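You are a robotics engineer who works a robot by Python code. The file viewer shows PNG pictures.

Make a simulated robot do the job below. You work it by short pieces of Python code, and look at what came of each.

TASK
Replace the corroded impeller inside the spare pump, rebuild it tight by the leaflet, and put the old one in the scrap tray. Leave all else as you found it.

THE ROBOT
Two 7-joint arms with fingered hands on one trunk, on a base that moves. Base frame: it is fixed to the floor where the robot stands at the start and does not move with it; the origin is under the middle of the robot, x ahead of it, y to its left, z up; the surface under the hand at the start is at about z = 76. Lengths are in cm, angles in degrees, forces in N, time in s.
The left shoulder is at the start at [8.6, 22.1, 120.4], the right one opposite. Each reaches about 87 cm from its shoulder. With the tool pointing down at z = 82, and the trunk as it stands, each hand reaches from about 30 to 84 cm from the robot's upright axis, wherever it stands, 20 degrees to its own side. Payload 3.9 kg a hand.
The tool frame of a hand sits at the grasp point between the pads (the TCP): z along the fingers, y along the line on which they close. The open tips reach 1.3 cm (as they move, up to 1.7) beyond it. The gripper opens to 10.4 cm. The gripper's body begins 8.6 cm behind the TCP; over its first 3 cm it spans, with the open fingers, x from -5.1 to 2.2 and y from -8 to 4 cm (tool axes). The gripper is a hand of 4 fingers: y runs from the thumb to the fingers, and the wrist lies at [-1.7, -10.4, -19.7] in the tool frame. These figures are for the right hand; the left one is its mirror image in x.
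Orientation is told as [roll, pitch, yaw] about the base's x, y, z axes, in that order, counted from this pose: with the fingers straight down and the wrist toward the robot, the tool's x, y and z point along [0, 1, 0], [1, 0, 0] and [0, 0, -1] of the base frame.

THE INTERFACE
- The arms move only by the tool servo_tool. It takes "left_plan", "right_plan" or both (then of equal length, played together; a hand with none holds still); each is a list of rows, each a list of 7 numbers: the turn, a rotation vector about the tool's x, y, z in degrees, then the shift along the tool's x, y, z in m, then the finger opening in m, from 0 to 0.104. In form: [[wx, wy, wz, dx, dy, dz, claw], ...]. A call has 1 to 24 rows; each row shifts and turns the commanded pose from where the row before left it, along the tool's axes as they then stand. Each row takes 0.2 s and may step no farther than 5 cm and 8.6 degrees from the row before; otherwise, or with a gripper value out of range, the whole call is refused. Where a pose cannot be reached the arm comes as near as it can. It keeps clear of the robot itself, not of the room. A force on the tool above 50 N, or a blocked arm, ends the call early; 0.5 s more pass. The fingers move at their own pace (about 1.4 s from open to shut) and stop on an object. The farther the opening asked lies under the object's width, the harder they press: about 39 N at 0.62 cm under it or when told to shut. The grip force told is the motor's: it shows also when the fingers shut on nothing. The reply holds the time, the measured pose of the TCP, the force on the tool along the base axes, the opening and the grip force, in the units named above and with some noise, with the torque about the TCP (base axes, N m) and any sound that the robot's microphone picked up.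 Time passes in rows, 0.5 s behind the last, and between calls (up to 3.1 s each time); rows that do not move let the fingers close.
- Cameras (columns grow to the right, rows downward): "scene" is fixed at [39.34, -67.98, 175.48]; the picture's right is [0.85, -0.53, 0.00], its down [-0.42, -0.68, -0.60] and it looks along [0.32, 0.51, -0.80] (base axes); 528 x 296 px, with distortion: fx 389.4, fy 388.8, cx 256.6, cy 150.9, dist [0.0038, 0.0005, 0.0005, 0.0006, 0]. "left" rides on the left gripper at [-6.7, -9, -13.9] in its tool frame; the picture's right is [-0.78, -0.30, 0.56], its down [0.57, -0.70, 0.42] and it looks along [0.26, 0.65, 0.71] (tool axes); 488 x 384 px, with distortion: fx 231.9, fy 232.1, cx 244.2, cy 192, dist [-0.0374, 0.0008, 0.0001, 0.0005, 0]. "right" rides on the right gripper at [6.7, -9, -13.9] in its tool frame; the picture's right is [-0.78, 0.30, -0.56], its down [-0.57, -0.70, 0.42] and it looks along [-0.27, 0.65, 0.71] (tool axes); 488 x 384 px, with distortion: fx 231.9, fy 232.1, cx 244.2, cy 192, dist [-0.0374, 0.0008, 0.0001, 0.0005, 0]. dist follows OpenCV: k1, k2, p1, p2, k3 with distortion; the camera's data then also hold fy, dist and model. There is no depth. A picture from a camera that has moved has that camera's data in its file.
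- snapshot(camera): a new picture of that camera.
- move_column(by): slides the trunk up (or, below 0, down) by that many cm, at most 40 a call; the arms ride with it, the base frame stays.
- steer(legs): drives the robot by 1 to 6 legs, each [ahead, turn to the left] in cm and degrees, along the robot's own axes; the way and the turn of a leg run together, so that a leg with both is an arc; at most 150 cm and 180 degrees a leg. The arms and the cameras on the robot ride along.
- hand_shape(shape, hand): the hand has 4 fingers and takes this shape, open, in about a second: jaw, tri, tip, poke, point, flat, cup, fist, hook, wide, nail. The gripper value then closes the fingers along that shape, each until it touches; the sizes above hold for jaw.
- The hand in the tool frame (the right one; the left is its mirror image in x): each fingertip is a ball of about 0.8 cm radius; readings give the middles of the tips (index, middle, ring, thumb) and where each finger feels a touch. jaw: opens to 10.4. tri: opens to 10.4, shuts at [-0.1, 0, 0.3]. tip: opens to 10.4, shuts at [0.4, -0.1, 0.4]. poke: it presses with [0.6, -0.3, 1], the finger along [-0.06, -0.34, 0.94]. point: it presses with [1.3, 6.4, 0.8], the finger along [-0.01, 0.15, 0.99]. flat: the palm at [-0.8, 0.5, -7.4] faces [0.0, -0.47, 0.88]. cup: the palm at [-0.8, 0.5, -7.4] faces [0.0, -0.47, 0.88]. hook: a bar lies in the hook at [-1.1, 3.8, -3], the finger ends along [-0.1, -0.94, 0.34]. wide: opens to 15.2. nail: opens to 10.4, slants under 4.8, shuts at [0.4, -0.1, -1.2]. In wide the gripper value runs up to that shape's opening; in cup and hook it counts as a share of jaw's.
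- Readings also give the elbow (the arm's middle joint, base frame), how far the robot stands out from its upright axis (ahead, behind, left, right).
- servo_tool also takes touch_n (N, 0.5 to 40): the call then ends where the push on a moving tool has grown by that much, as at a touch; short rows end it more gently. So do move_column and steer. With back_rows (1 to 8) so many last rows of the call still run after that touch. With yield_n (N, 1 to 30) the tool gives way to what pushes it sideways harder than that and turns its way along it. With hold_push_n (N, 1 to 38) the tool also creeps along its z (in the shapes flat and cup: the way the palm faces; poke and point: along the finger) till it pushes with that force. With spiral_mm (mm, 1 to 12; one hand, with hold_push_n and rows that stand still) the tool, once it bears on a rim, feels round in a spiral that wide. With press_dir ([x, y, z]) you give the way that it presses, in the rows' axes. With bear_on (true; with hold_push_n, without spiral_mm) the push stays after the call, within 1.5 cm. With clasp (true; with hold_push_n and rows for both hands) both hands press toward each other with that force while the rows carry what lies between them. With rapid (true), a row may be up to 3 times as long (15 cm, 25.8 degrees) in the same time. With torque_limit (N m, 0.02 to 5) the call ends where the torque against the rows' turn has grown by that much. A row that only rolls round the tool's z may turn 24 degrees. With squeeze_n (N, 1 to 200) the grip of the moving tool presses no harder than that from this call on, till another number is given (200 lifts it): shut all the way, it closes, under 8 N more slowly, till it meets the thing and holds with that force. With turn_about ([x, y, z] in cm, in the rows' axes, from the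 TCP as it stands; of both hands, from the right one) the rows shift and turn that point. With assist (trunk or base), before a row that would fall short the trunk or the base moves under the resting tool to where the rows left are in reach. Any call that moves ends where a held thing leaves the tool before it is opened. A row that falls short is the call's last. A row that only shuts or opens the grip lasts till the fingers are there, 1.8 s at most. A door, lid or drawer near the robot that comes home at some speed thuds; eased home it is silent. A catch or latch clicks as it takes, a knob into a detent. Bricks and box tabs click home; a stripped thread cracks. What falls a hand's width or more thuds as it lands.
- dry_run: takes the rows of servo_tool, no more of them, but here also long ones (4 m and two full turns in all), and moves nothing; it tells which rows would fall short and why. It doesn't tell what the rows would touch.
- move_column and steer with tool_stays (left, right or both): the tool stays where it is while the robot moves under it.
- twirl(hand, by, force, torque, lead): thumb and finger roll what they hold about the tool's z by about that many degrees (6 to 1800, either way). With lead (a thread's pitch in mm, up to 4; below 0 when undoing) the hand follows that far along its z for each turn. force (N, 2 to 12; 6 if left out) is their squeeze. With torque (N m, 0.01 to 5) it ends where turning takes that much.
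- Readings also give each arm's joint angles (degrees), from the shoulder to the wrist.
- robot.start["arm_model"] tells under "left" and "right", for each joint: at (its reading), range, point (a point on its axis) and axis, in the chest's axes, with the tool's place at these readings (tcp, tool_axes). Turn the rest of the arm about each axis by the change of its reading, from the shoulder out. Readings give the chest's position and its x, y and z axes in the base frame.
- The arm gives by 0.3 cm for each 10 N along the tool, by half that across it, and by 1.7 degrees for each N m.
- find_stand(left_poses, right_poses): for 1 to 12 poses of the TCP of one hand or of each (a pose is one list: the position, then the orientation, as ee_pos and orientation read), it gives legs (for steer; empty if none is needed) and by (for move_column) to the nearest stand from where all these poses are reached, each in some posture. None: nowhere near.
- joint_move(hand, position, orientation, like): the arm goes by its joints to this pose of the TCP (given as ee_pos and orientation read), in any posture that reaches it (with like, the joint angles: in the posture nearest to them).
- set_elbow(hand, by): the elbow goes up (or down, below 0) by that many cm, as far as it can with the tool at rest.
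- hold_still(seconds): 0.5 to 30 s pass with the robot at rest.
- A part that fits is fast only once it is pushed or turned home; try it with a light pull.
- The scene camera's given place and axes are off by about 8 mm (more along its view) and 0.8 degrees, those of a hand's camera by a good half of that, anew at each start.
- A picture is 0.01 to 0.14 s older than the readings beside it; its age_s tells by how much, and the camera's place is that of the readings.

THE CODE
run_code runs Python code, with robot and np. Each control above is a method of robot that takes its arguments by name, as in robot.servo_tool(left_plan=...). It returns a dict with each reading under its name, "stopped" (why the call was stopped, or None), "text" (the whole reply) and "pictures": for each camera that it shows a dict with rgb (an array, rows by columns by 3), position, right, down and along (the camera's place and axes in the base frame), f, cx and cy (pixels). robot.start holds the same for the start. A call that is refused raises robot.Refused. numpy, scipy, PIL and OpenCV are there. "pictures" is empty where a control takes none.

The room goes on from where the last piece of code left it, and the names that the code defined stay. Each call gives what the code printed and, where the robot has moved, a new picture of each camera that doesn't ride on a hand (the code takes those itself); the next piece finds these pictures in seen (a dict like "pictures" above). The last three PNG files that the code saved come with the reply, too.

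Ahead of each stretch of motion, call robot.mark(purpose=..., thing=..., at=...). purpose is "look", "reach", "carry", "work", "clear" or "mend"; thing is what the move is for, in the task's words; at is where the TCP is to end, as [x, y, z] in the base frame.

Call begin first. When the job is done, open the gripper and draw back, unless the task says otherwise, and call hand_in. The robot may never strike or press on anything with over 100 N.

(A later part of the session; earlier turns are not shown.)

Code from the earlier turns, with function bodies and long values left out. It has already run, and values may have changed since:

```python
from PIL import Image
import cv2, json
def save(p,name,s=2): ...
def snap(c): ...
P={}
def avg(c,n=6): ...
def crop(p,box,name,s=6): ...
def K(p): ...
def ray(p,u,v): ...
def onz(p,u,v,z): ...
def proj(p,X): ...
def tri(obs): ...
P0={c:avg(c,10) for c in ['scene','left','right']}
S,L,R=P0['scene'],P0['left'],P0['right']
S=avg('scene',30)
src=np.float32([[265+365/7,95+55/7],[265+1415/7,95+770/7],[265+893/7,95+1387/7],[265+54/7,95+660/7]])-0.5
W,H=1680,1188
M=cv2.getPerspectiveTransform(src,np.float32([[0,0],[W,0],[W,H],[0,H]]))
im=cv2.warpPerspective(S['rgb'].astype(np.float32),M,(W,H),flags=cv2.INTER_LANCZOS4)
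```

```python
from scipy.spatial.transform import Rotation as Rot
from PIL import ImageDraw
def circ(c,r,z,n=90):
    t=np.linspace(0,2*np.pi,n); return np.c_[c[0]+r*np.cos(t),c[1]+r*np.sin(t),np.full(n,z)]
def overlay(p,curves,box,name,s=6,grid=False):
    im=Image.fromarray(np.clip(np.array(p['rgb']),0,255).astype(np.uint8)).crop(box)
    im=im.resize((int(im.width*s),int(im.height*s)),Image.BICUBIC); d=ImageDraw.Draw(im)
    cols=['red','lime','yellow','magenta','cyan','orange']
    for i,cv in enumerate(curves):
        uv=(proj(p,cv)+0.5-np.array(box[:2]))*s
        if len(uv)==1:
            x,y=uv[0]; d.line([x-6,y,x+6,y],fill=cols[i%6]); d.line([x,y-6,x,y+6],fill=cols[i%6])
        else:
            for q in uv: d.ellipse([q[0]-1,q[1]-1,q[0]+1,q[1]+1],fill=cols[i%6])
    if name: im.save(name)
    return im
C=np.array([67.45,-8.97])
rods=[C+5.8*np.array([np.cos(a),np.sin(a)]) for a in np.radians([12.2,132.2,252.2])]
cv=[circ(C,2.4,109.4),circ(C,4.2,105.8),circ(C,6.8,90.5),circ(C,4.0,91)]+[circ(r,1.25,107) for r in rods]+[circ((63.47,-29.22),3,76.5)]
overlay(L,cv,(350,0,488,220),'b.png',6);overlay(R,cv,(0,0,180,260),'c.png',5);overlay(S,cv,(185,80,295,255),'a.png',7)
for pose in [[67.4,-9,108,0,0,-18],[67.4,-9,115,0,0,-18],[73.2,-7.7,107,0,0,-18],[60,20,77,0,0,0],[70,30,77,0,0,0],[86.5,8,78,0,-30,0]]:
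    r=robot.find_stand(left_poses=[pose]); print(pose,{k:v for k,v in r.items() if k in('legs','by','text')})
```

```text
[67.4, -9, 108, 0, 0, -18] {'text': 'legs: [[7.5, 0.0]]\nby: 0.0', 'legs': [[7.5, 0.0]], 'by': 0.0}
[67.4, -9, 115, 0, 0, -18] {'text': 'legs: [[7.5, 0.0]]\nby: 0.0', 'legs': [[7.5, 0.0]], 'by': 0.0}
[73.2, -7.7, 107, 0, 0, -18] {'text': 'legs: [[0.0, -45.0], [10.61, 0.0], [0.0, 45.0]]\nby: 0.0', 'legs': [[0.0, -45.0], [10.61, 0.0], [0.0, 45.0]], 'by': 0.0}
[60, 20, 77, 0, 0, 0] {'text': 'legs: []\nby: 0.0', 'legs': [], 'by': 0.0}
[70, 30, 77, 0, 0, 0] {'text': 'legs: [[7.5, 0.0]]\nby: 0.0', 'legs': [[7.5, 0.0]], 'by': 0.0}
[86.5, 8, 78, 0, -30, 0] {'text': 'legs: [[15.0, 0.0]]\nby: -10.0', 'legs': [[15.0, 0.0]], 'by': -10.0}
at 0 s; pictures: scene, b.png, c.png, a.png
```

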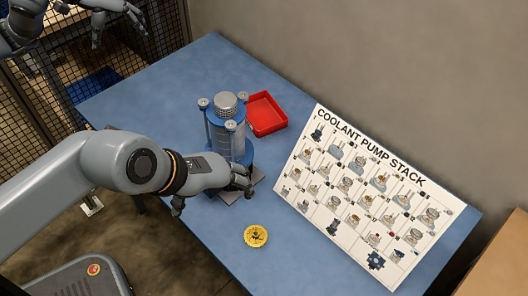

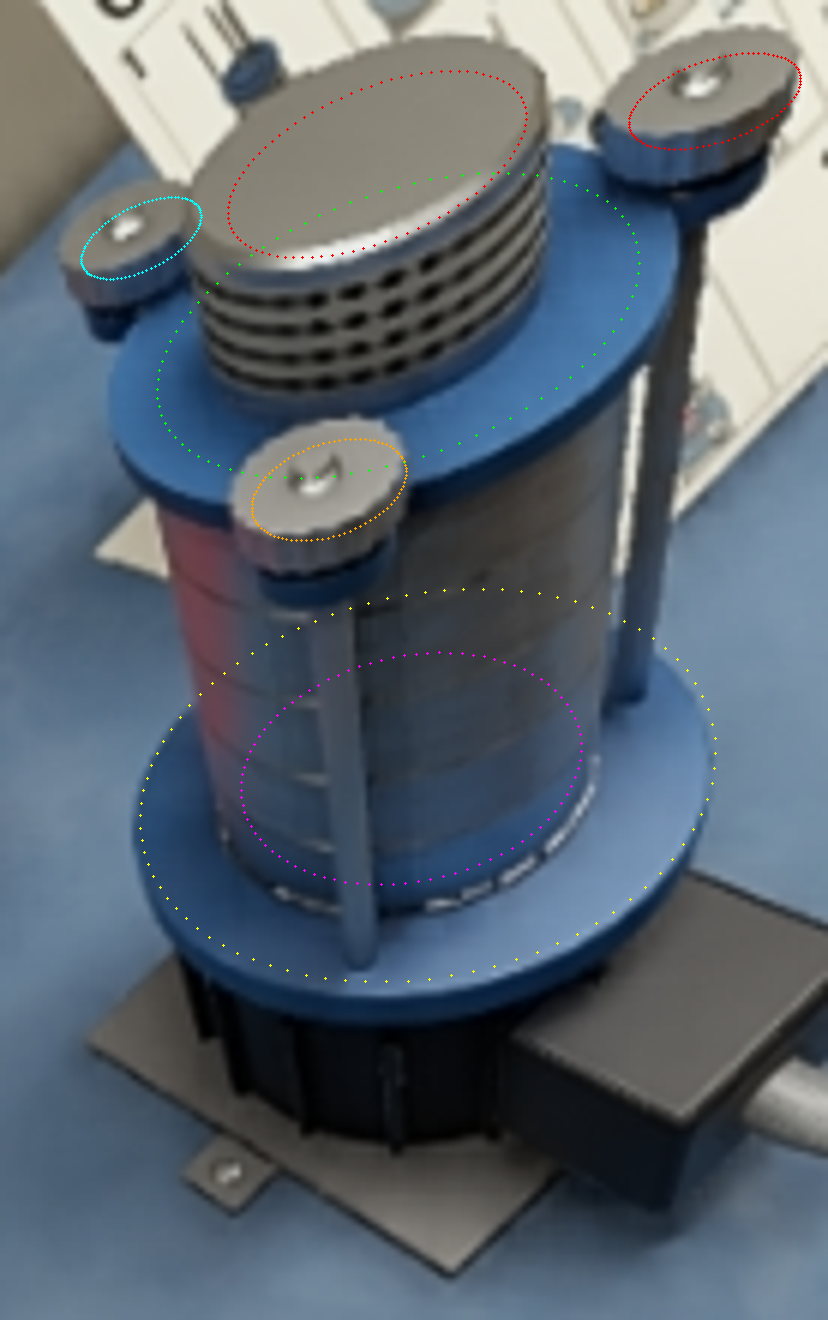

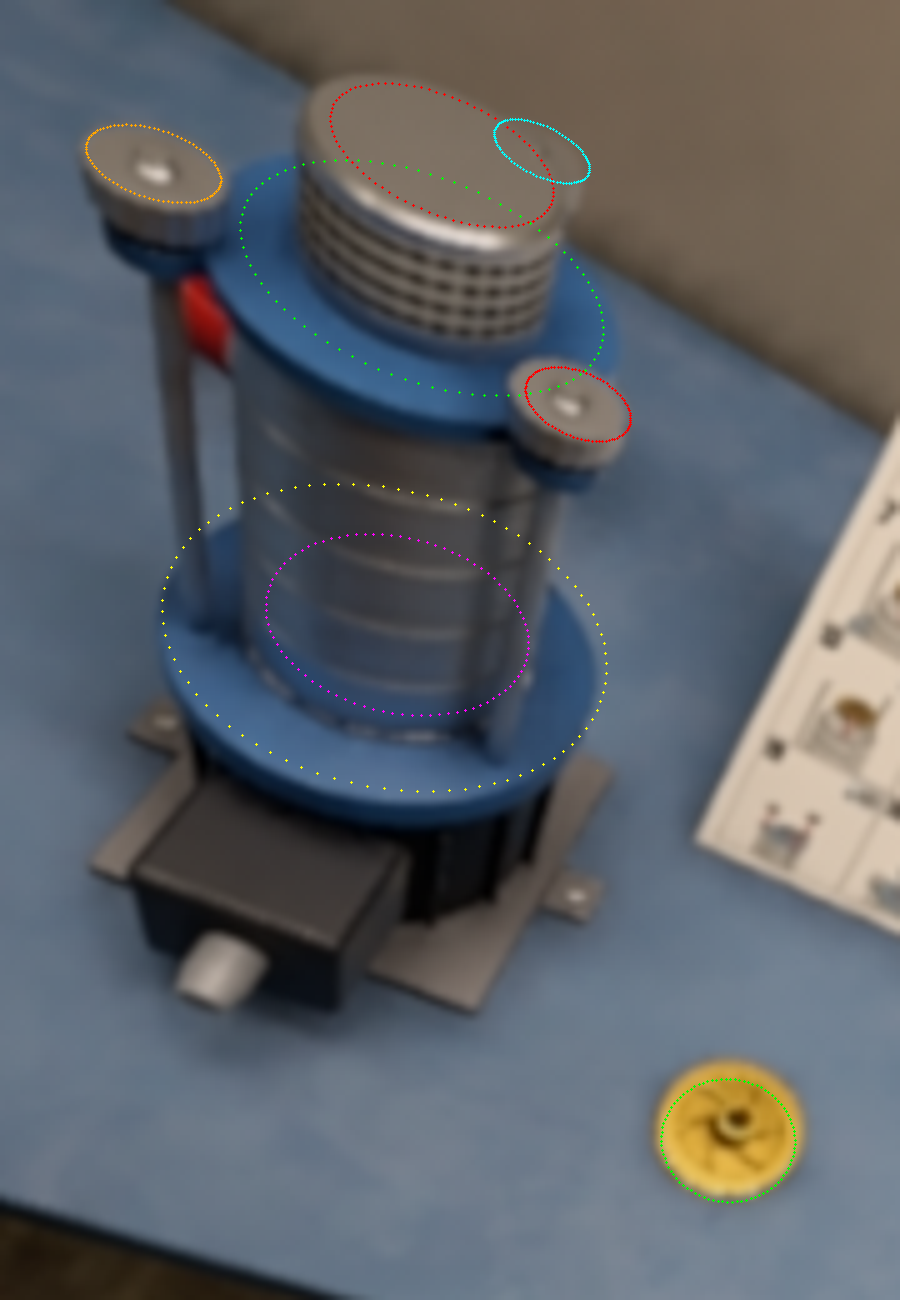

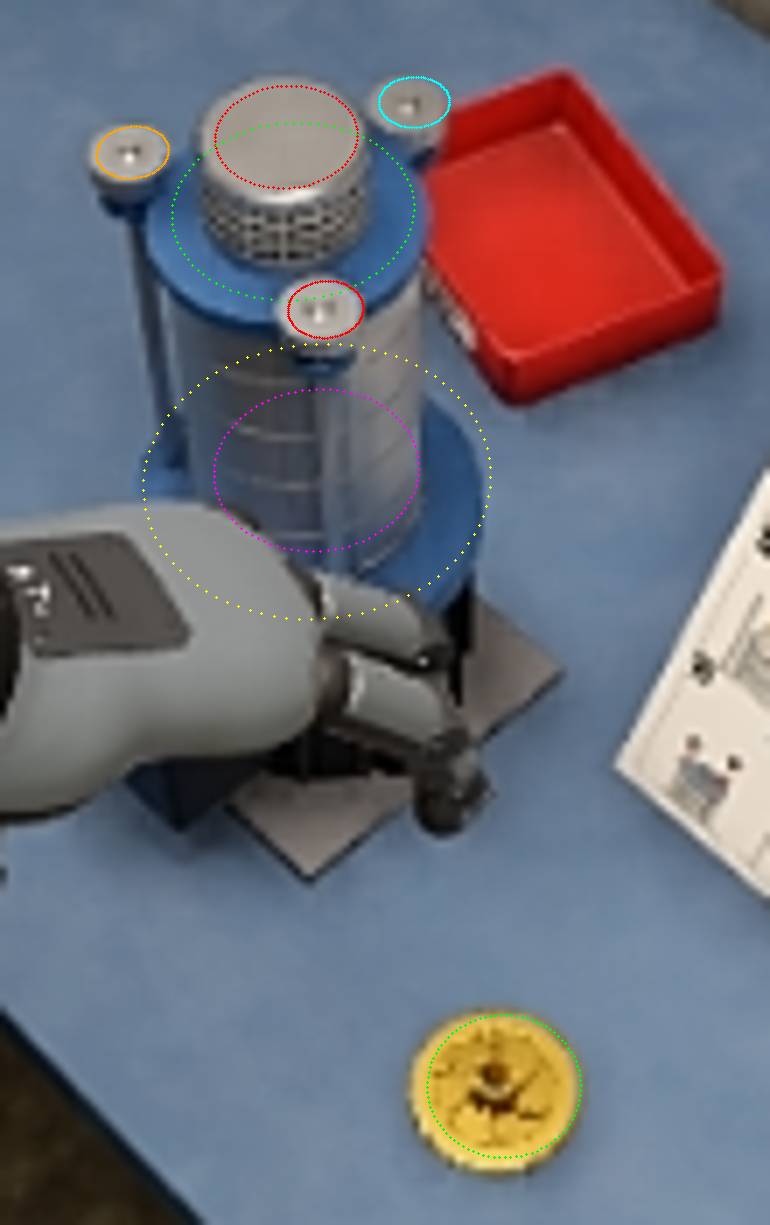

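```python
from scipy.optimize import least_squares
R0=np.array([[0,1,0],[1,0,0],[0,0,-1.]]).T
def Rm(o): return Rot.from_euler('xyz',o,degrees=True).as_matrix()@R0
def eul(Rt): return Rot.from_matrix(Rt@R0.T).as_euler('xyz',degrees=True)
AM=robot.start['arm_model']
def fk(h,q,pts=False):
    m=AM[h]; Rr=np.eye(3); t=np.zeros(3); P=[]
    for i in range(7):
        a=np.array(m['axis'][i]);a=a/np.linalg.norm(a);p=np.array(m['point'][i])
        P.append(Rr@p+t)
        Ri=Rot.from_rotvec(a*np.radians(q[i]-m['at'][i])).as_matrix()
        t=t+Rr@(p-Ri@p); Rr=Rr@Ri
    out=(Rr@np.array(m['tcp'])+t, Rr@np.array(m['tool_axes']).T)
    return (out+(np.array(P),)) if pts else out
def ik(h,pos,o,chest,q0=None,w=0.02):
    m=AM[h]; rg=np.array(m['range']); q0=np.array(m['at'] if q0 is None else q0,float); q0=np.clip(q0,rg[:,0]+.5,rg[:,1]-.5)
    Rt=Rm(o); pt=np.array(pos)-chest; mid=rg.mean(1); hw=(rg[:,1]-rg[:,0])/2
    def f(q):
        p,Rr=fk(h,q); return np.r_[p-pt,Rot.from_matrix(Rr@Rt.T).as_rotvec()*30,w*10*((q-mid)/hw)**3]
    s=least_squares(f,q0,bounds=(rg[:,0],rg[:,1])); e=np.linalg.norm(s.fun[:6])
    return s.x,e,np.min(np.minimum(s.x-rg[:,0],rg[:,1]-s.x))
poses=[[67.4,-9,108,0,0,-18],[67.4,-9,116,0,0,-18],[73.2,-7.7,107,0,0,-18],[65.6,-14.5,107,0,0,-18],[67.4,-9,96,0,0,-18],[58,12,77,0,0,-18],[58,25,77,0,0,-18],[72,12,77,0,0,-18],[72,30,77,0,0,-18],[86.5,8,78,0,-20,-18]]
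for dx,dz in [(10,0),(14,0),(14,5),(14,-5),(18,0),(18,5)]:
    ch=np.array([dx,0,119.8+dz]); print('dx,dz',dx,dz)
    for p in poses:
        q,e,mg=ik('left',p[:3],p[3:],ch); print('  ',p,q.round(0),round(e,2),round(mg),(fk('left',q,1)[2][3]+ch).round(0))
for u,v,z in [(395,850,25),(300,765,30),(420,640,0)]: print(onz(S,u/3,v/3,z))
```

```text
dx,dz 10 0
   [67.4, -9, 108, 0, 0, -18] [ 97.  41. -82. 106.  66. -69.  75.] 0.0 38 [ 46.  29. 128.]
   [67.4, -9, 116, 0, 0, -18] [107.  43. -80. 103.  77. -71.  70.] 0.0 41 [ 45.  29. 133.]
   [73.2, -7.7, 107, 0, 0, -18] [ 93.  38. -79.  95.  65. -67.  66.] 0.0 48 [ 47.  28. 126.]
   [65.6, -14.5, 107, 0, 0, -18] [100.  32. -84. 102.  65. -70.  80.] 0.0 42 [ 47.  24. 129.]
   [67.4, -9, 96, 0, 0, -18] [ 79.  35. -81. 104.  46. -68.  77.] 0.0 40 [ 47.  29. 118.]
   [58, 12, 77, 0, 0, -18] [ 10.  46. -50. 118.  10. -58.  48.] 0.0 26 [24. 41. 99.]
   [58, 25, 77, 0, 0, -18] [ 13.  74. -55. 119.  19. -36.  55.] 0.0 25 [ 23.  49. 110.]
   [72, 12, 77, 0, 0, -18] [ 34.  41. -56.  91.  27. -50.  43.] 0.0 53 [ 35.  38. 102.]
   [72, 30, 77, 0, 0, -18] [ 26.  57. -46.  91.  48. -39.  20.] 0.0 53 [ 30.  44. 106.]
   [86.5, 8, 78, 0, -20, -18] [ 46.  22. -59.  52.   9. -19.  54.] 0.0 45 [ 40.  28. 102.]
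dx,dz 14 0
   [67.4, -9, 108, 0, 0, -18] [ 99.  44. -83. 115.  65. -70.  81.] 0.0 29 [ 50.  30. 130.]
   [67.4, -9, 116, 0, 0, -18] [109.  46. -80. 111.  78. -72.  76.] 0.0 33 [ 48.  30. 135.]
   [73.2, -7.7, 107, 0, 0, -18] [ 94.  42. -81. 104.  64. -68.  72.] 0.0 40 [ 50.  30. 127.]
   [65.6, -14.5, 107, 0, 0, -18] [103.  34. -85. 110.  65. -71.  87.] 0.0 34 [ 51.  25. 130.]
   [67.4, -9, 96, 0, 0, -18] [ 79.  37. -83. 112.  44. -71.  83.] 0.0 32 [ 51.  30. 119.]
   [58, 12, 77, 0, 0, -18] [  1.  44. -47. 123.   4. -60.  44.] 0.0 21 [23. 41. 98.]
   [58, 25, 77, 0, 0, -18] [ 12.  81. -62. 124.   8. -33.  68.] 0.0 20 [ 26.  50. 114.]
   [72, 12, 77, 0, 0, -18] [ 29.  44. -56. 100.  22. -52.  47.] 0.0 44 [ 36.  39. 102.]
   [72, 30, 77, 0, 0, -18] [ 20.  63. -46. 100.  44. -38.  27.] 0.0 44 [ 31.  46. 107.]
   [86.5, 8, 78, 0, -20, -18] [ 38.  27. -54.  66.   3. -26.  54.] 0.0 50 [ 41.  31. 100.]
dx,dz 14 5
   [67.4, -9, 108, 0, 0, -18] [ 92.  41. -84. 115.  56. -71.  83.] 0.0 29 [ 51.  30. 131.]
   [67.4, -9, 116, 0, 0, -18] [103.  45. -82. 114.  70. -71.  80.] 0.0 30 [ 49.  30. 137.]
   [73.2, -7.7, 107, 0, 0, -18] [ 87.  39. -81. 104.  56. -67.  74.] 0.0 40 [ 51.  30. 128.]
   [65.6, -14.5, 107, 0, 0, -18] [ 95.  32. -86. 109.  57. -71.  89.] 0.0 35 [ 52.  25. 131.]
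   [67.4, -9, 96, 0, 0, -18] [ 69.  33. -82. 108.  35. -71.  81.] 0.0 36 [ 50.  30. 118.]
   [58, 12, 77, 0, 0, -18] [  5.  46. -55. 115.   0. -52.  53.] 0.0 29 [ 25.  41. 103.]
   [58, 25, 77, 0, 0, -18] [  7.  72. -59. 115.   4. -31.  65.] 0.0 29 [ 25.  49. 114.]
   [72, 12, 77, 0, 0, -18] [ 25.  38. -54.  92.  18. -47.  43.] 0.0 52 [ 35.  37. 104.]
   [72, 30, 77, 0, 0, -18] [ 18.  56. -45.  91.  41. -34.  23.] 0.0 53 [ 31.  44. 109.]
   [86.5, 8, 78, 0, -20, -18] [ 38.  21. -56.  52.  -7. -17.  63.] 0.0 44 [ 41.  28. 104.]
dx,dz 14 -5
   [67.4, -9, 108, 0, 0, -18] [106.  45. -81. 113.  73. -71.  78.] 0.0 31 [ 49.  30. 128.]
   [67.4, -9, 116, 0, 0, -18] [114.  46. -78. 107.  85. -74.  72.] 0.0 37 [ 47.  29. 132.]
   [73.2, -7.7, 107, 0, 0, -18] [101.  43. -80. 103.  72. -69.  70.] 0.0 41 [ 50.  29. 125.]
   [65.6, -14.5, 107, 0, 0, -18] [109.  36. -83. 108.  73. -72.  84.] 0.0 36 [ 50.  25. 128.]
   [67.4, -9, 96, 0, 0, -18] [ 88.  40. -84. 114.  53. -71.  83.] 0.0 30 [ 51.  30. 119.]
   [58, 12, 77, 0, 0, -18] [ -6.  30. -35. 129.   5. -72.  28.] 0.0 15 [20. 35. 89.]
   [58, 25, 77, 0, 0, -18] [ 15.  89. -59. 132.  15. -35.  68.] 0.0 12 [ 26.  51. 113.]
   [72, 12, 77, 0, 0, -18] [ 35.  51. -59. 107.  28. -56.  51.] 0.0 37 [ 38.  41. 100.]
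   [72, 30, 77, 0, 0, -18] [ 22.  69. -44. 106.  48. -41.  29.] 0.0 38 [ 31.  48. 105.]
   [86.5, 8, 78, 0, -20, -18] [ 39.  31. -52.  76.  10. -33.  49.] 0.0 54 [42. 33. 96.]
dx,dz 18 0
   [67.4, -9, 108, 0, 0, -18] [101.  46. -83. 122.  65. -72.  87.] 0.0 22 [ 53.  31. 131.]
   [67.4, -9, 116, 0, 0, -18] [111.  48. -80. 119.  79. -73.  82.] 0.0 25 [ 51.  30. 136.]
   [73.2, -7.7, 107, 0, 0, -18] [ 96.  45. -82. 113.  63. -70.  78.] 0.0 31 [ 54.  31. 128.]
   [65.6, -14.5, 107, 0, 0, -18] [105.  35. -86. 117.  65. -73.  93.] 0.0 27 [ 54.  25. 131.]
   [67.4, -9, 96, 0, 0, -18] [ 80.  39. -85. 119.  42. -74.  89.] 0.0 25 [ 55.  31. 119.]
   [58, 12, 77, 0, 0, -18] [ -6.  45. -47. 128.  -2. -60.  45.] 0.0 16 [24. 41. 98.]
   [58, 25, 77, 0, 0, -18] [ 10.  87. -65. 128.  -3. -32.  79.] 0.0 16 [ 29.  51. 116.]
   [72, 12, 77, 0, 0, -18] [ 23.  47. -55. 108.  18. -54.  49.] 0.0 36 [ 38.  41. 101.]
   [72, 30, 77, 0, 0, -18] [ 15.  69. -47. 107.  38. -35.  35.] 0.0 37 [ 32.  48. 109.]
   [86.5, 8, 78, 0, -20, -18] [ 31.  29. -52.  77.  -1. -30.  55.] 0.0 52 [42. 33. 98.]
dx,dz 18 5
   [67.4, -9, 108, 0, 0, -18] [ 93.  43. -85. 122.  56. -73.  89.] 0.0 22 [ 54.  31. 131.]
   [67.4, -9, 116, 0, 0, -18] [105.  47. -82. 121.  70. -72.  86.] 0.0 23 [ 53.  31. 138.]
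   [73.2, -7.7, 107, 0, 0, -18] [ 88.  42. -83. 113.  55. -70.  80.] 0.0 31 [ 54.  31. 129.]
   [65.6, -14.5, 107, 0, 0, -18] [ 98.  33. -88. 116.  57. -73.  95.] 0.0 28 [ 55.  25. 132.]
   [67.4, -9, 96, 0, 0, -18] [ 69.  35. -84. 115.  33. -75.  86.] 0.0 29 [ 54.  30. 118.]
   [58, 12, 77, 0, 0, -18] [  0.  50. -57. 120.  -6. -52.  57.] 0.0 24 [ 27.  43. 104.]
   [58, 25, 77, 0, 0, -18] [  4.  77. -62. 119.  -7. -30.  75.] 0.0 25 [ 28.  50. 116.]
   [72, 12, 77, 0, 0, -18] [ 19.  40. -54.  99.  13. -49.  46.] 0.0 45 [ 36.  39. 103.]
   [72, 30, 77, 0, 0, -18] [ 13.  62. -48.  99.  34. -32.  32.] 0.0 45 [ 33.  46. 110.]
   [86.5, 8, 78, 0, -20, -18] [ 30.  25. -53.  66. -10. -22.  62.] 0.0 48 [ 42.  31. 102.]
[24.56600531 -0.79131624 25.        ]
[18.61602483 13.931071   30.        ]
[38.45978674 41.49642456  0.        ]
at 0 s; pictures: none, as the robot has not moved
```

```python
ST=robot.start
LOG=[]
def upd(r,show=True):
    global ST
    ST=r; LOG.append({k:v for k,v in r.items() if k!='pictures'})
    return r
robot.mark(purpose='reach',thing='spare pump',at=[64.4,16.4,116.3])
r=upd(robot.steer(legs=[[12,0]],tool_stays='right'))
print(r['text'])
L1=avg('left',6);R1=avg('right',6)
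save(L1,'left.png');save(R1,'right.png')
```

```text
time: 2.5
left_ee_pos: [60.95, 16.57, 116.36]
left_orientation: [0.0, 0.0, 0.0]
left_wrist_force: [0.2, -0.4, 0.0]
left_wrist_torque: [-0.01, 0.0, 0.03]
left_grip_width: 10.38
left_gripper_force: 0.0
left_shape: jaw
left_fingertips: [[-1.22, 5.95, 0.25], [1.1, 5.96, 0.35], [3.46, 5.98, 0.0], [0.02, -6.03, 0.11]]
left_joint angles: [49.5, 47.4, -17.7, 129.3, 51.5, -115.1, 55.6]
left_elbow: [38.56, 39.38, 110.67]
right_ee_pos: [50.08, -34.9, 117.46]
right_orientation: [0.0, 0.0, 0.0]
right_wrist_force: [0.5, -0.1, 0.5]
right_wrist_torque: [0.02, -0.02, 0.01]
right_grip_width: 10.36
right_gripper_force: 0.0
right_shape: jaw
right_fingertips: [[1.24, 5.94, 0.35], [-1.08, 6.01, 0.49], [-3.54, 6.06, 0.03], [0.02, -5.97, 0.07]]
right_joint angles: [54.9, 146.7, -37.1, 142.0, 121.5, -46.8, 27.9]
right_elbow: [4.37, -40.84, 138.8]
trunk travel left (down, up): [-65.0, 29.0]
robot x, y, heading: [8.89, -0.08, 0.0]
stands out: [60.1, 23.5, 47.2, 48.7]
chest position: [8.53, -0.05, 119.75]
chest axes: [[1.0, 0.0, 0.0002], [0.0, 1.0, -0.0001], [-0.0002, 0.0001, 1.0]]
cut short: leg 1
at 2 s; pictures: scene, left.png, right.png
```

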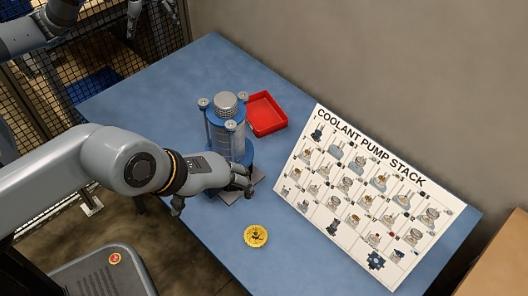

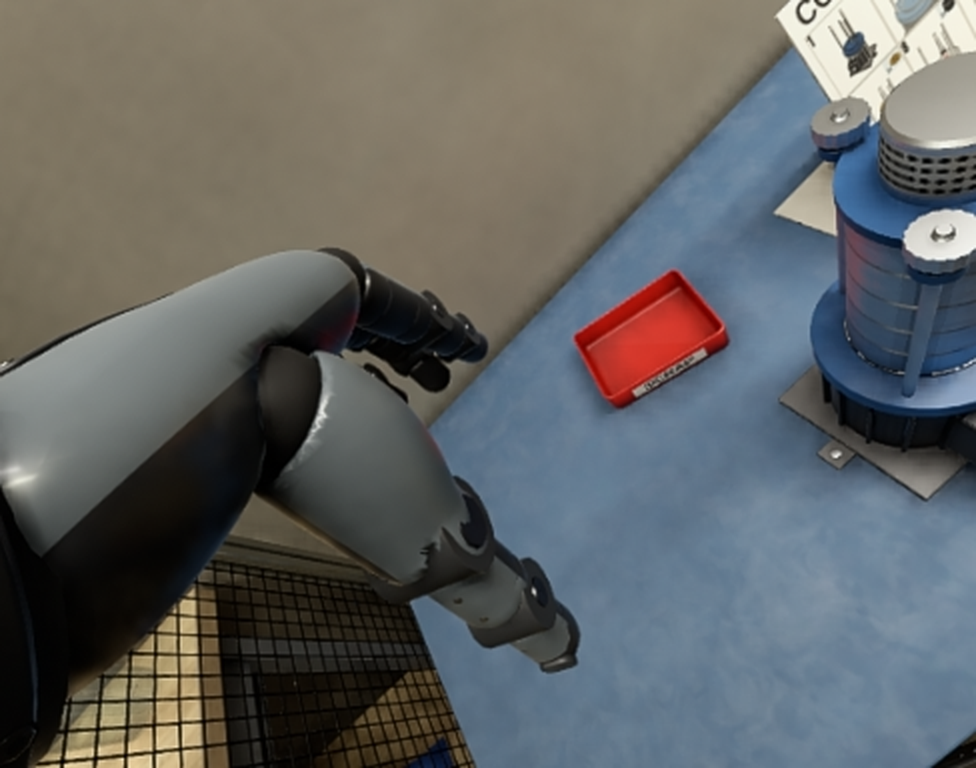

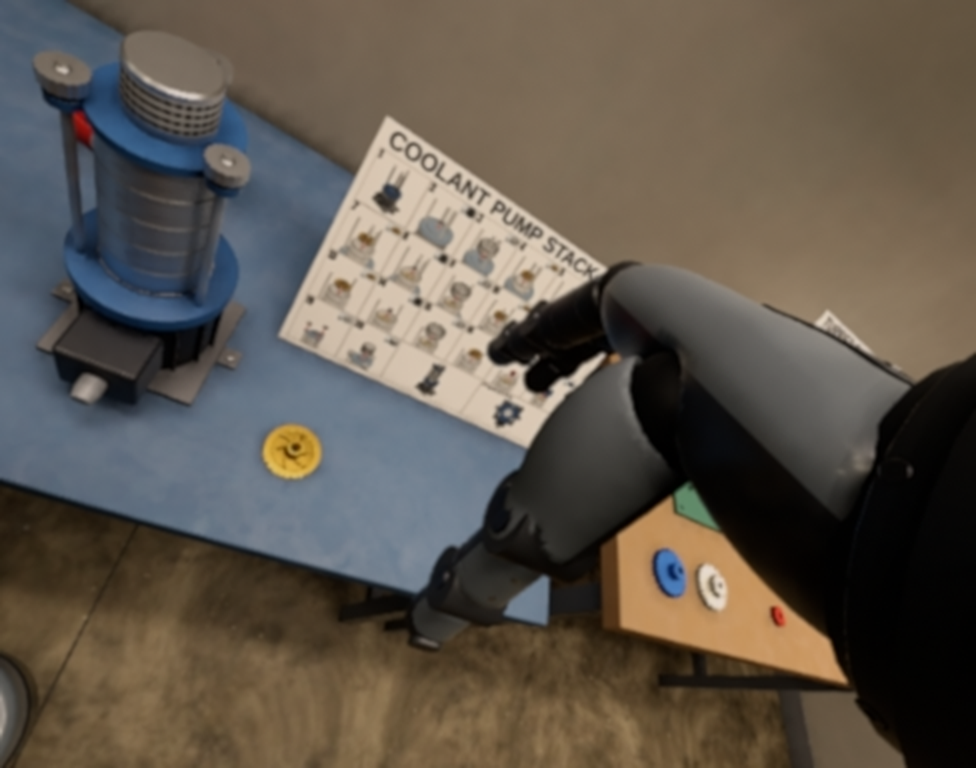

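```python
from scipy.spatial.transform import Slerp
def cur(h): return np.array(ST[h+'_ee_pos'],float),Rm(ST[h+'_orientation'])
OPEN={'left':10.4,'right':10.4}
def plan(h,wps,vmax=4.0,acc=1.2,wmax=7.5,blend=3.0,vend=0.0,start=None):
    """wps: list of (pos, euler or None, opening cm or None) -> rows"""
    p0,Ra=cur(h) if start is None else start
    Ps=[p0];Rs=[Ra];Gs=[OPEN[h]]
    for p,o,g in wps:
        Ps.append(np.array(p,float));Rs.append(Rs[-1] if o is None else Rm(o));Gs.append(Gs[-1] if g is None else g)
    Ps=np.array(Ps); rv=np.array([Rot.from_matrix(Rr@Ra.T).as_rotvec(degrees=True) for Rr in Rs])
    k=vmax/wmax
    X=np.c_[Ps,rv*k,np.array(Gs)*1e-3]
    pts=[X[0]]
    for i in range(1,len(X)-1):
        a=X[i]-X[i-1];b=X[i+1]-X[i];la=np.linalg.norm(a);lb=np.linalg.norm(b)
        d=min(blend,la*0.5,lb*0.5)
        A=X[i]-a/max(la,1e-9)*d;B=X[i]+b/max(lb,1e-9)*d
        for t in np.linspace(0,1,12): pts.append((1-t)**2*A+2*t*(1-t)*X[i]+t*t*B)
    pts.append(X[-1]);pts=np.array(pts)
    dd=np.diff(pts,axis=0)
    ds=np.maximum(np.linalg.norm(dd[:,:3],axis=1),np.linalg.norm(dd[:,3:6],axis=1))+1e-9
    s=np.r_[0,np.cumsum(ds)];Lh=s[-1]
    n=1
    while True:
        v=np.array([min(vmax,acc*(i+0.6),vend+acc*(n-i-0.4)) for i in range(n)])
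        if v.sum()>=Lh: break
        n+=1
    ss=np.cumsum(v)/v.sum()*Lh
    rows=[];pp,Rp=p0,Ra
    for si in ss:
        x=np.array([np.interp(si,s,pts[:,j]) for j in range(7)])
        Rn=Rot.from_rotvec(x[3:6]/k,degrees=True).as_matrix()@Ra
        w=Rot.from_matrix(Rp.T@Rn).as_rotvec(degrees=True);d=Rp.T@(x[:3]-pp)/100
        rows.append([*map(float,w),*map(float,d),float(min(max(x[6]*1e3/100,0),0.152))]);pp,Rp=x[:3],Rn
    for r_ in rows:
        if ST[h+'_shape']!='wide': r_[6]=min(r_[6],0.104)
    return rows
def brief(h,r=None):
    r=r or ST
    ks=[k for k in r if k.startswith(h+'_') and k not in(h+'_elbow',)]
    print(' t',r['time'],'stopped:',r['stopped'],'|',' '.join(f"{k[len(h)+1:]}={r[k]}" for k in ks))
    known=set(robot.start.keys())
    ex={k:v for k,v in r.items() if k not in known and not k.startswith(('left_','right_'))}
    if ex: print('  extra',ex)
    lines=[l for l in r['text'].split('\n') if l.split(':')[0] not in r]
    if lines: print('  ',lines)
def run(h,rows,**kw):
    assert len(rows)<=24,len(rows)
    r=upd(robot.servo_tool(**{h+'_plan':rows},**kw)); OPEN[h]=rows[-1][6]*100; brief(h); return r
def go(h,wps,kw={},**pk): return run(h,plan(h,wps,**pk),**kw)
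def dry(h,wps,**pk):
    rows=plan(h,wps,**pk); r=robot.dry_run(**{h+'_plan':rows}); print(len(rows),r['text'])
dry('left',[((67.4,-9,115),(0,0,-18),7.6)])
dry('left',[((67.4,-9,115),(0,0,-18),7.6),((73.2,-7.7,107),None,None)])
dry('left',[((67.4,-9,115),(0,0,-18),7.6),((75,8,110),None,None),((86.5,8,79),(0,-20,-18),None)])
dry('left',[((67.4,-9,115),(0,0,-18),7.6),((66,20,110),None,None),((72,32,77),None,None)])
```

```text
10 every row is in reach
left fingertips at the last pose, as now bent (base frame): [[72.6, -12.0, 114.6], [73.5, -9.9, 114.5], [74.2, -7.6, 114.9], [61.7, -7.2, 114.8]]
12 every row is in reach
left fingertips at the last pose, as now bent (base frame): [[78.5, -10.8, 106.6], [79.3, -8.6, 106.5], [80.0, -6.3, 106.9], [67.5, -5.9, 106.8]]
23 every row is in reach
left fingertips at the last pose, as now bent (base frame): [[91.5, 5.0, 80.6], [92.3, 7.2, 80.6], [93.0, 9.5, 81.0], [81.2, 9.6, 76.8]]
Traceback (most recent call last):
  File "code7", line 57, in <module>
    dry('left',[((67.4,-9,115),(0,0,-18),7.6),((66,20,110),None,None),((72,32,77),None,None)])
    ~~~^^^^^^^^^^^^^^^^^^^^^^^^^^^^^^^^^^^^^^^^^^^^^^^^^^^^^^^^^^^^^^^^^^^^^^^^^^^^^^^^^^^^^^^
  File "code7", line 53, in dry
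    rows=plan(h,wps,**pk); r=robot.dry_run(**{h+'_plan':rows}); print(len(rows),r['text'])
                             ~~~~~~~~~~~~~^^^^^^^^^^^^^^^^^^^^
Refused: the rows must be a list of 1 to 24 entries
at 2 s; pictures: scene
```

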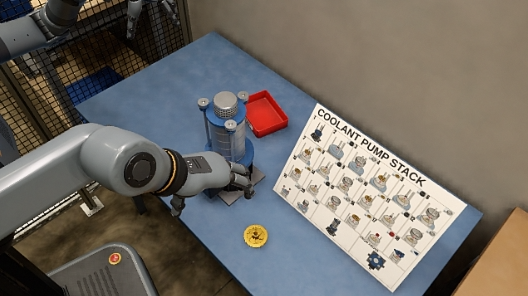

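```python
VIEWS=[]
def look(h='left',n=4,name=None,s=2):
    p=avg(h,n); p['tcp']=cur(h); p['tips']=ST[h+'_fingertips']; p['hand']=h; VIEWS.append(p)
    if name: save(p,name,s)
    return p
L['tcp']=(np.array(robot.start['left_ee_pos']),Rm(robot.start['left_orientation'])); L1['tcp']=cur('left')
robot.mark(purpose='reach',thing='strainer of the pump',at=[67.4,-9,108.3])
upd(robot.hand_shape(shape='tri',hand='left')); brief('left')
go('left',[((67.4,-9,113.5),(0,0,-18),7.8)])
L2=look(name='left.png'); save(snap('right'),'right.png')
```

```text
t 3.4 stopped: None | ee_pos=[60.97, 16.56, 116.34] orientation=[0.0, 0.0, 0.0] wrist_force=[-0.1, 0.0, 0.2] wrist_torque=[-0.02, -0.01, -0.01] grip_width=10.39 gripper_force=0.0 shape=tri fingertips=[[-1.22, 5.95, 0.25], [1.1, 5.96, 0.35], [2.99, -0.68, -5.1], [0.02, -6.03, 0.11]] joint angles=[49.5, 47.4, -17.7, 129.3, 51.5, -115.1, 55.6]
 t 5.9 stopped: None | ee_pos=[67.36, -9.1, 113.3] orientation=[0.1, 0.0, -17.8] wrist_force=[-0.2, -0.1, -0.1] wrist_torque=[-0.02, 0.02, 0.0] grip_width=7.83 gripper_force=0.1 shape=tri fingertips=[[-1.08, 4.76, 0.4], [1.03, 4.74, 0.41], [3.01, -0.71, -5.39], [-0.01, -4.83, 0.29]] joint angles=[78.8, 27.5, -52.1, 98.8, 51.7, -92.0, 59.1]
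  extra {"left joints allow a turn about the tool's z of": [110.0, -100.0]}
at 6 s; pictures: scene, left.png, right.png
```

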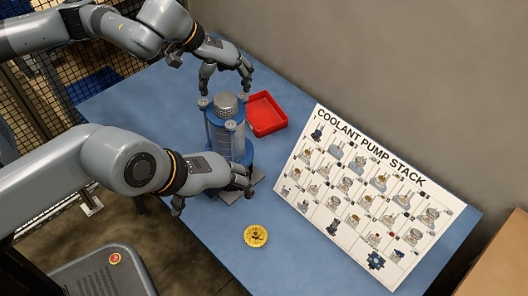

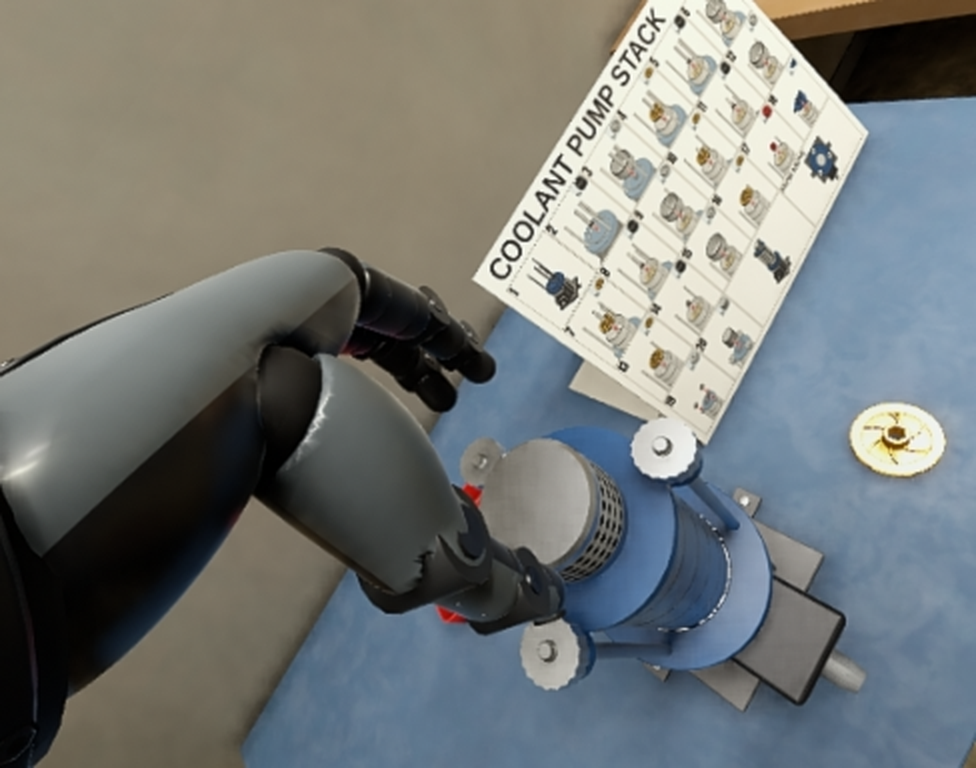

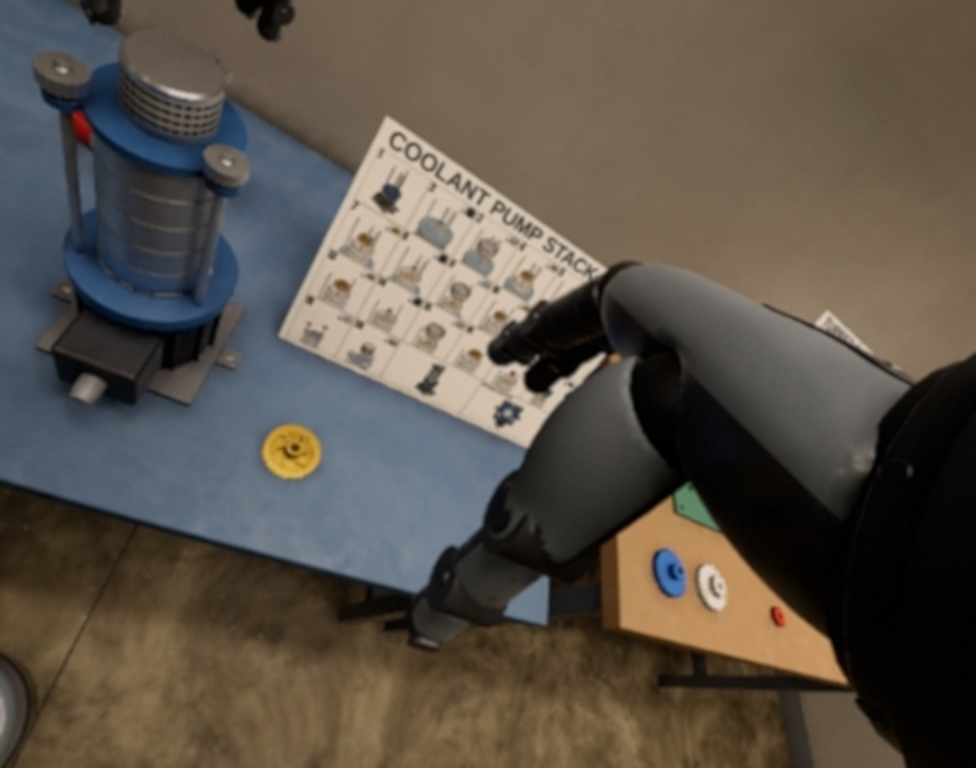

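```python
def gcrop(p,box,name,s=8,step=10,curves=[]):
    im=overlay(p,curves,box,None,s); d=ImageDraw.Draw(im)
    for u in range((box[0]//step+1)*step,box[2],step):
        x=(u+0.5-box[0])*s; d.line([x,0,x,8],fill='red'); d.text((x+2,8),str(u),fill='red')
    for v in range((box[1]//step+1)*step,box[3],step):
        y=(v+0.5-box[1])*s; d.line([0,y,8,y],fill='red'); d.text((10,y-5),str(v),fill='red')
    if name: im.save(name)
    return im
L2=look(n=10)
gcrop(L2,(220,195,400,360),'a.png',7)
gcrop(L2,(418,194,480,246),'b.png',16)
src=np.float32([[472/2,278/2],[0,0],[868/2,131/2],[706/2,444/2]])
# leaflet rectified through its 3D plane
TL=np.array([90.02,-16.31,102.31]);BL=np.array([75.43,-19.57,77.08]);ex=np.array([np.sin(np.radians(12.2)),-np.cos(np.radians(12.2)),0])*42
W,H=1680,1188
uu,vv=np.meshgrid(np.linspace(-.03,1.03,W),np.linspace(-.03,1.03,H))
X=TL+uu[...,None]*ex+vv[...,None]*(BL-TL)
def projfast(p,X):
    Y=(X-np.array(p['position']))@np.array([p['right'],p['down'],p['along']]).T
    x=Y[...,0]/Y[...,2];y=Y[...,1]/Y[...,2];k1,k2,p1,p2,k3=p['dist'];r2=x*x+y*y;f=1+k1*r2+k2*r2*r2
    return np.stack([p['f']*(x*f+2*p1*x*y+p2*(r2+2*x*x))+p['cx'],p['fy']*(y*f+p1*(r2+2*y*y)+2*p2*x*y)+p['cy']],-1)
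m=projfast(L2,X).astype(np.float32)
Image.fromarray(np.clip(cv2.remap(L2['rgb'].astype(np.float32),m[...,0],m[...,1],cv2.INTER_CUBIC),0,255).astype(np.uint8)).save('c.png')
```

```text
at 6 s; pictures: a.png, b.png, c.png
```

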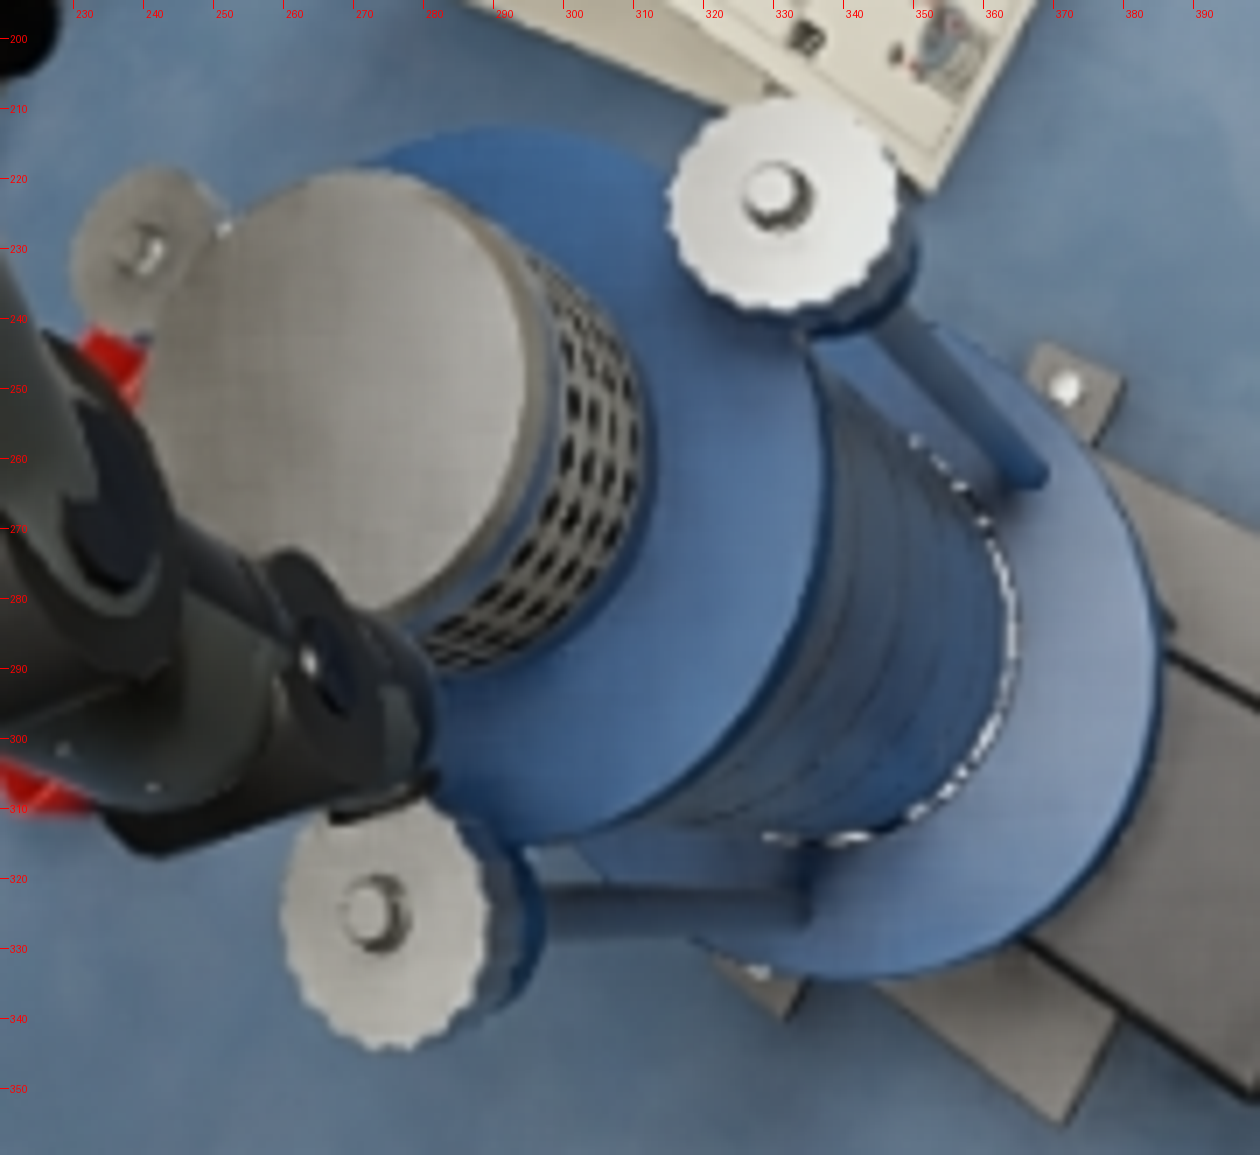

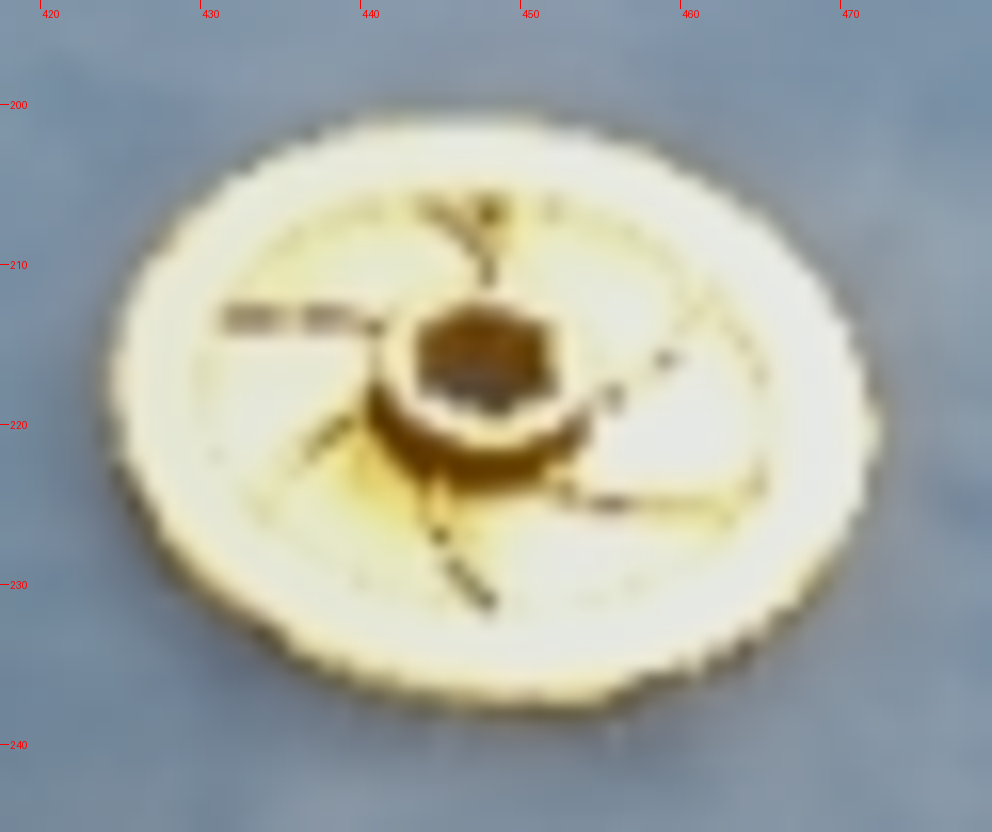

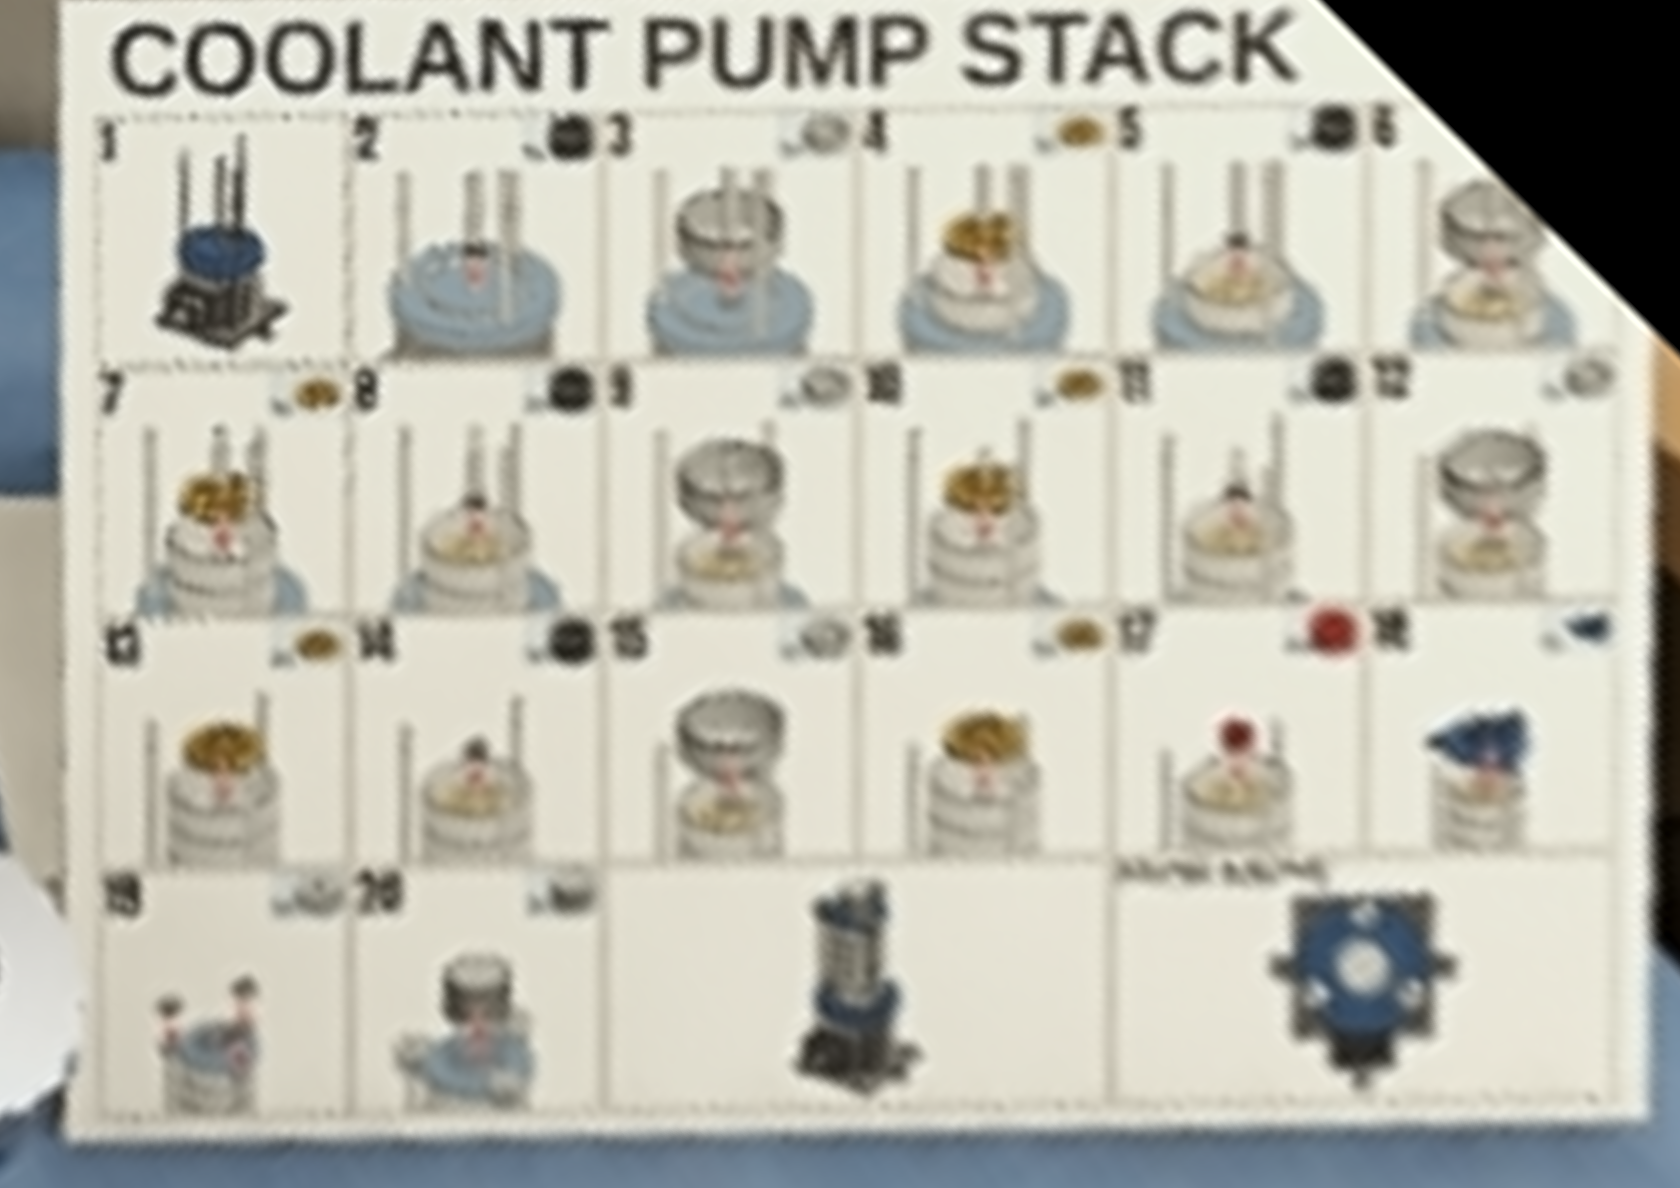

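```python
def multi(items,name,s=10,r=14,cols=4):
    ims=[]
    for p,u,v in items:
        u=int(round(u));v=int(round(v))
        ims.append(gcrop(p,(u-r,v-r,u+r,v+r),None,s,5))
    w=ims[0].width;n=len(ims);rows=(n+cols-1)//cols
    o=Image.new('RGB',(w*min(cols,n),w*rows))
    for i,im in enumerate(ims): o.paste(im,((i%cols)*w,(i//cols)*w))
    o.save(name)
N={'nl':(63.57,-4.73,106.9),'nr':(65.61,-14.47,106.9),'far':(73.17,-7.71,107)}
it=[]
for k in N:
    for p in (S,L,L1,R):
        u,v=proj(p,N[k])[0]; it.append((p,u,v))
multi(it,'a.png',s=10,r=19)
```

```text
at 6 s; pictures: a.png
```

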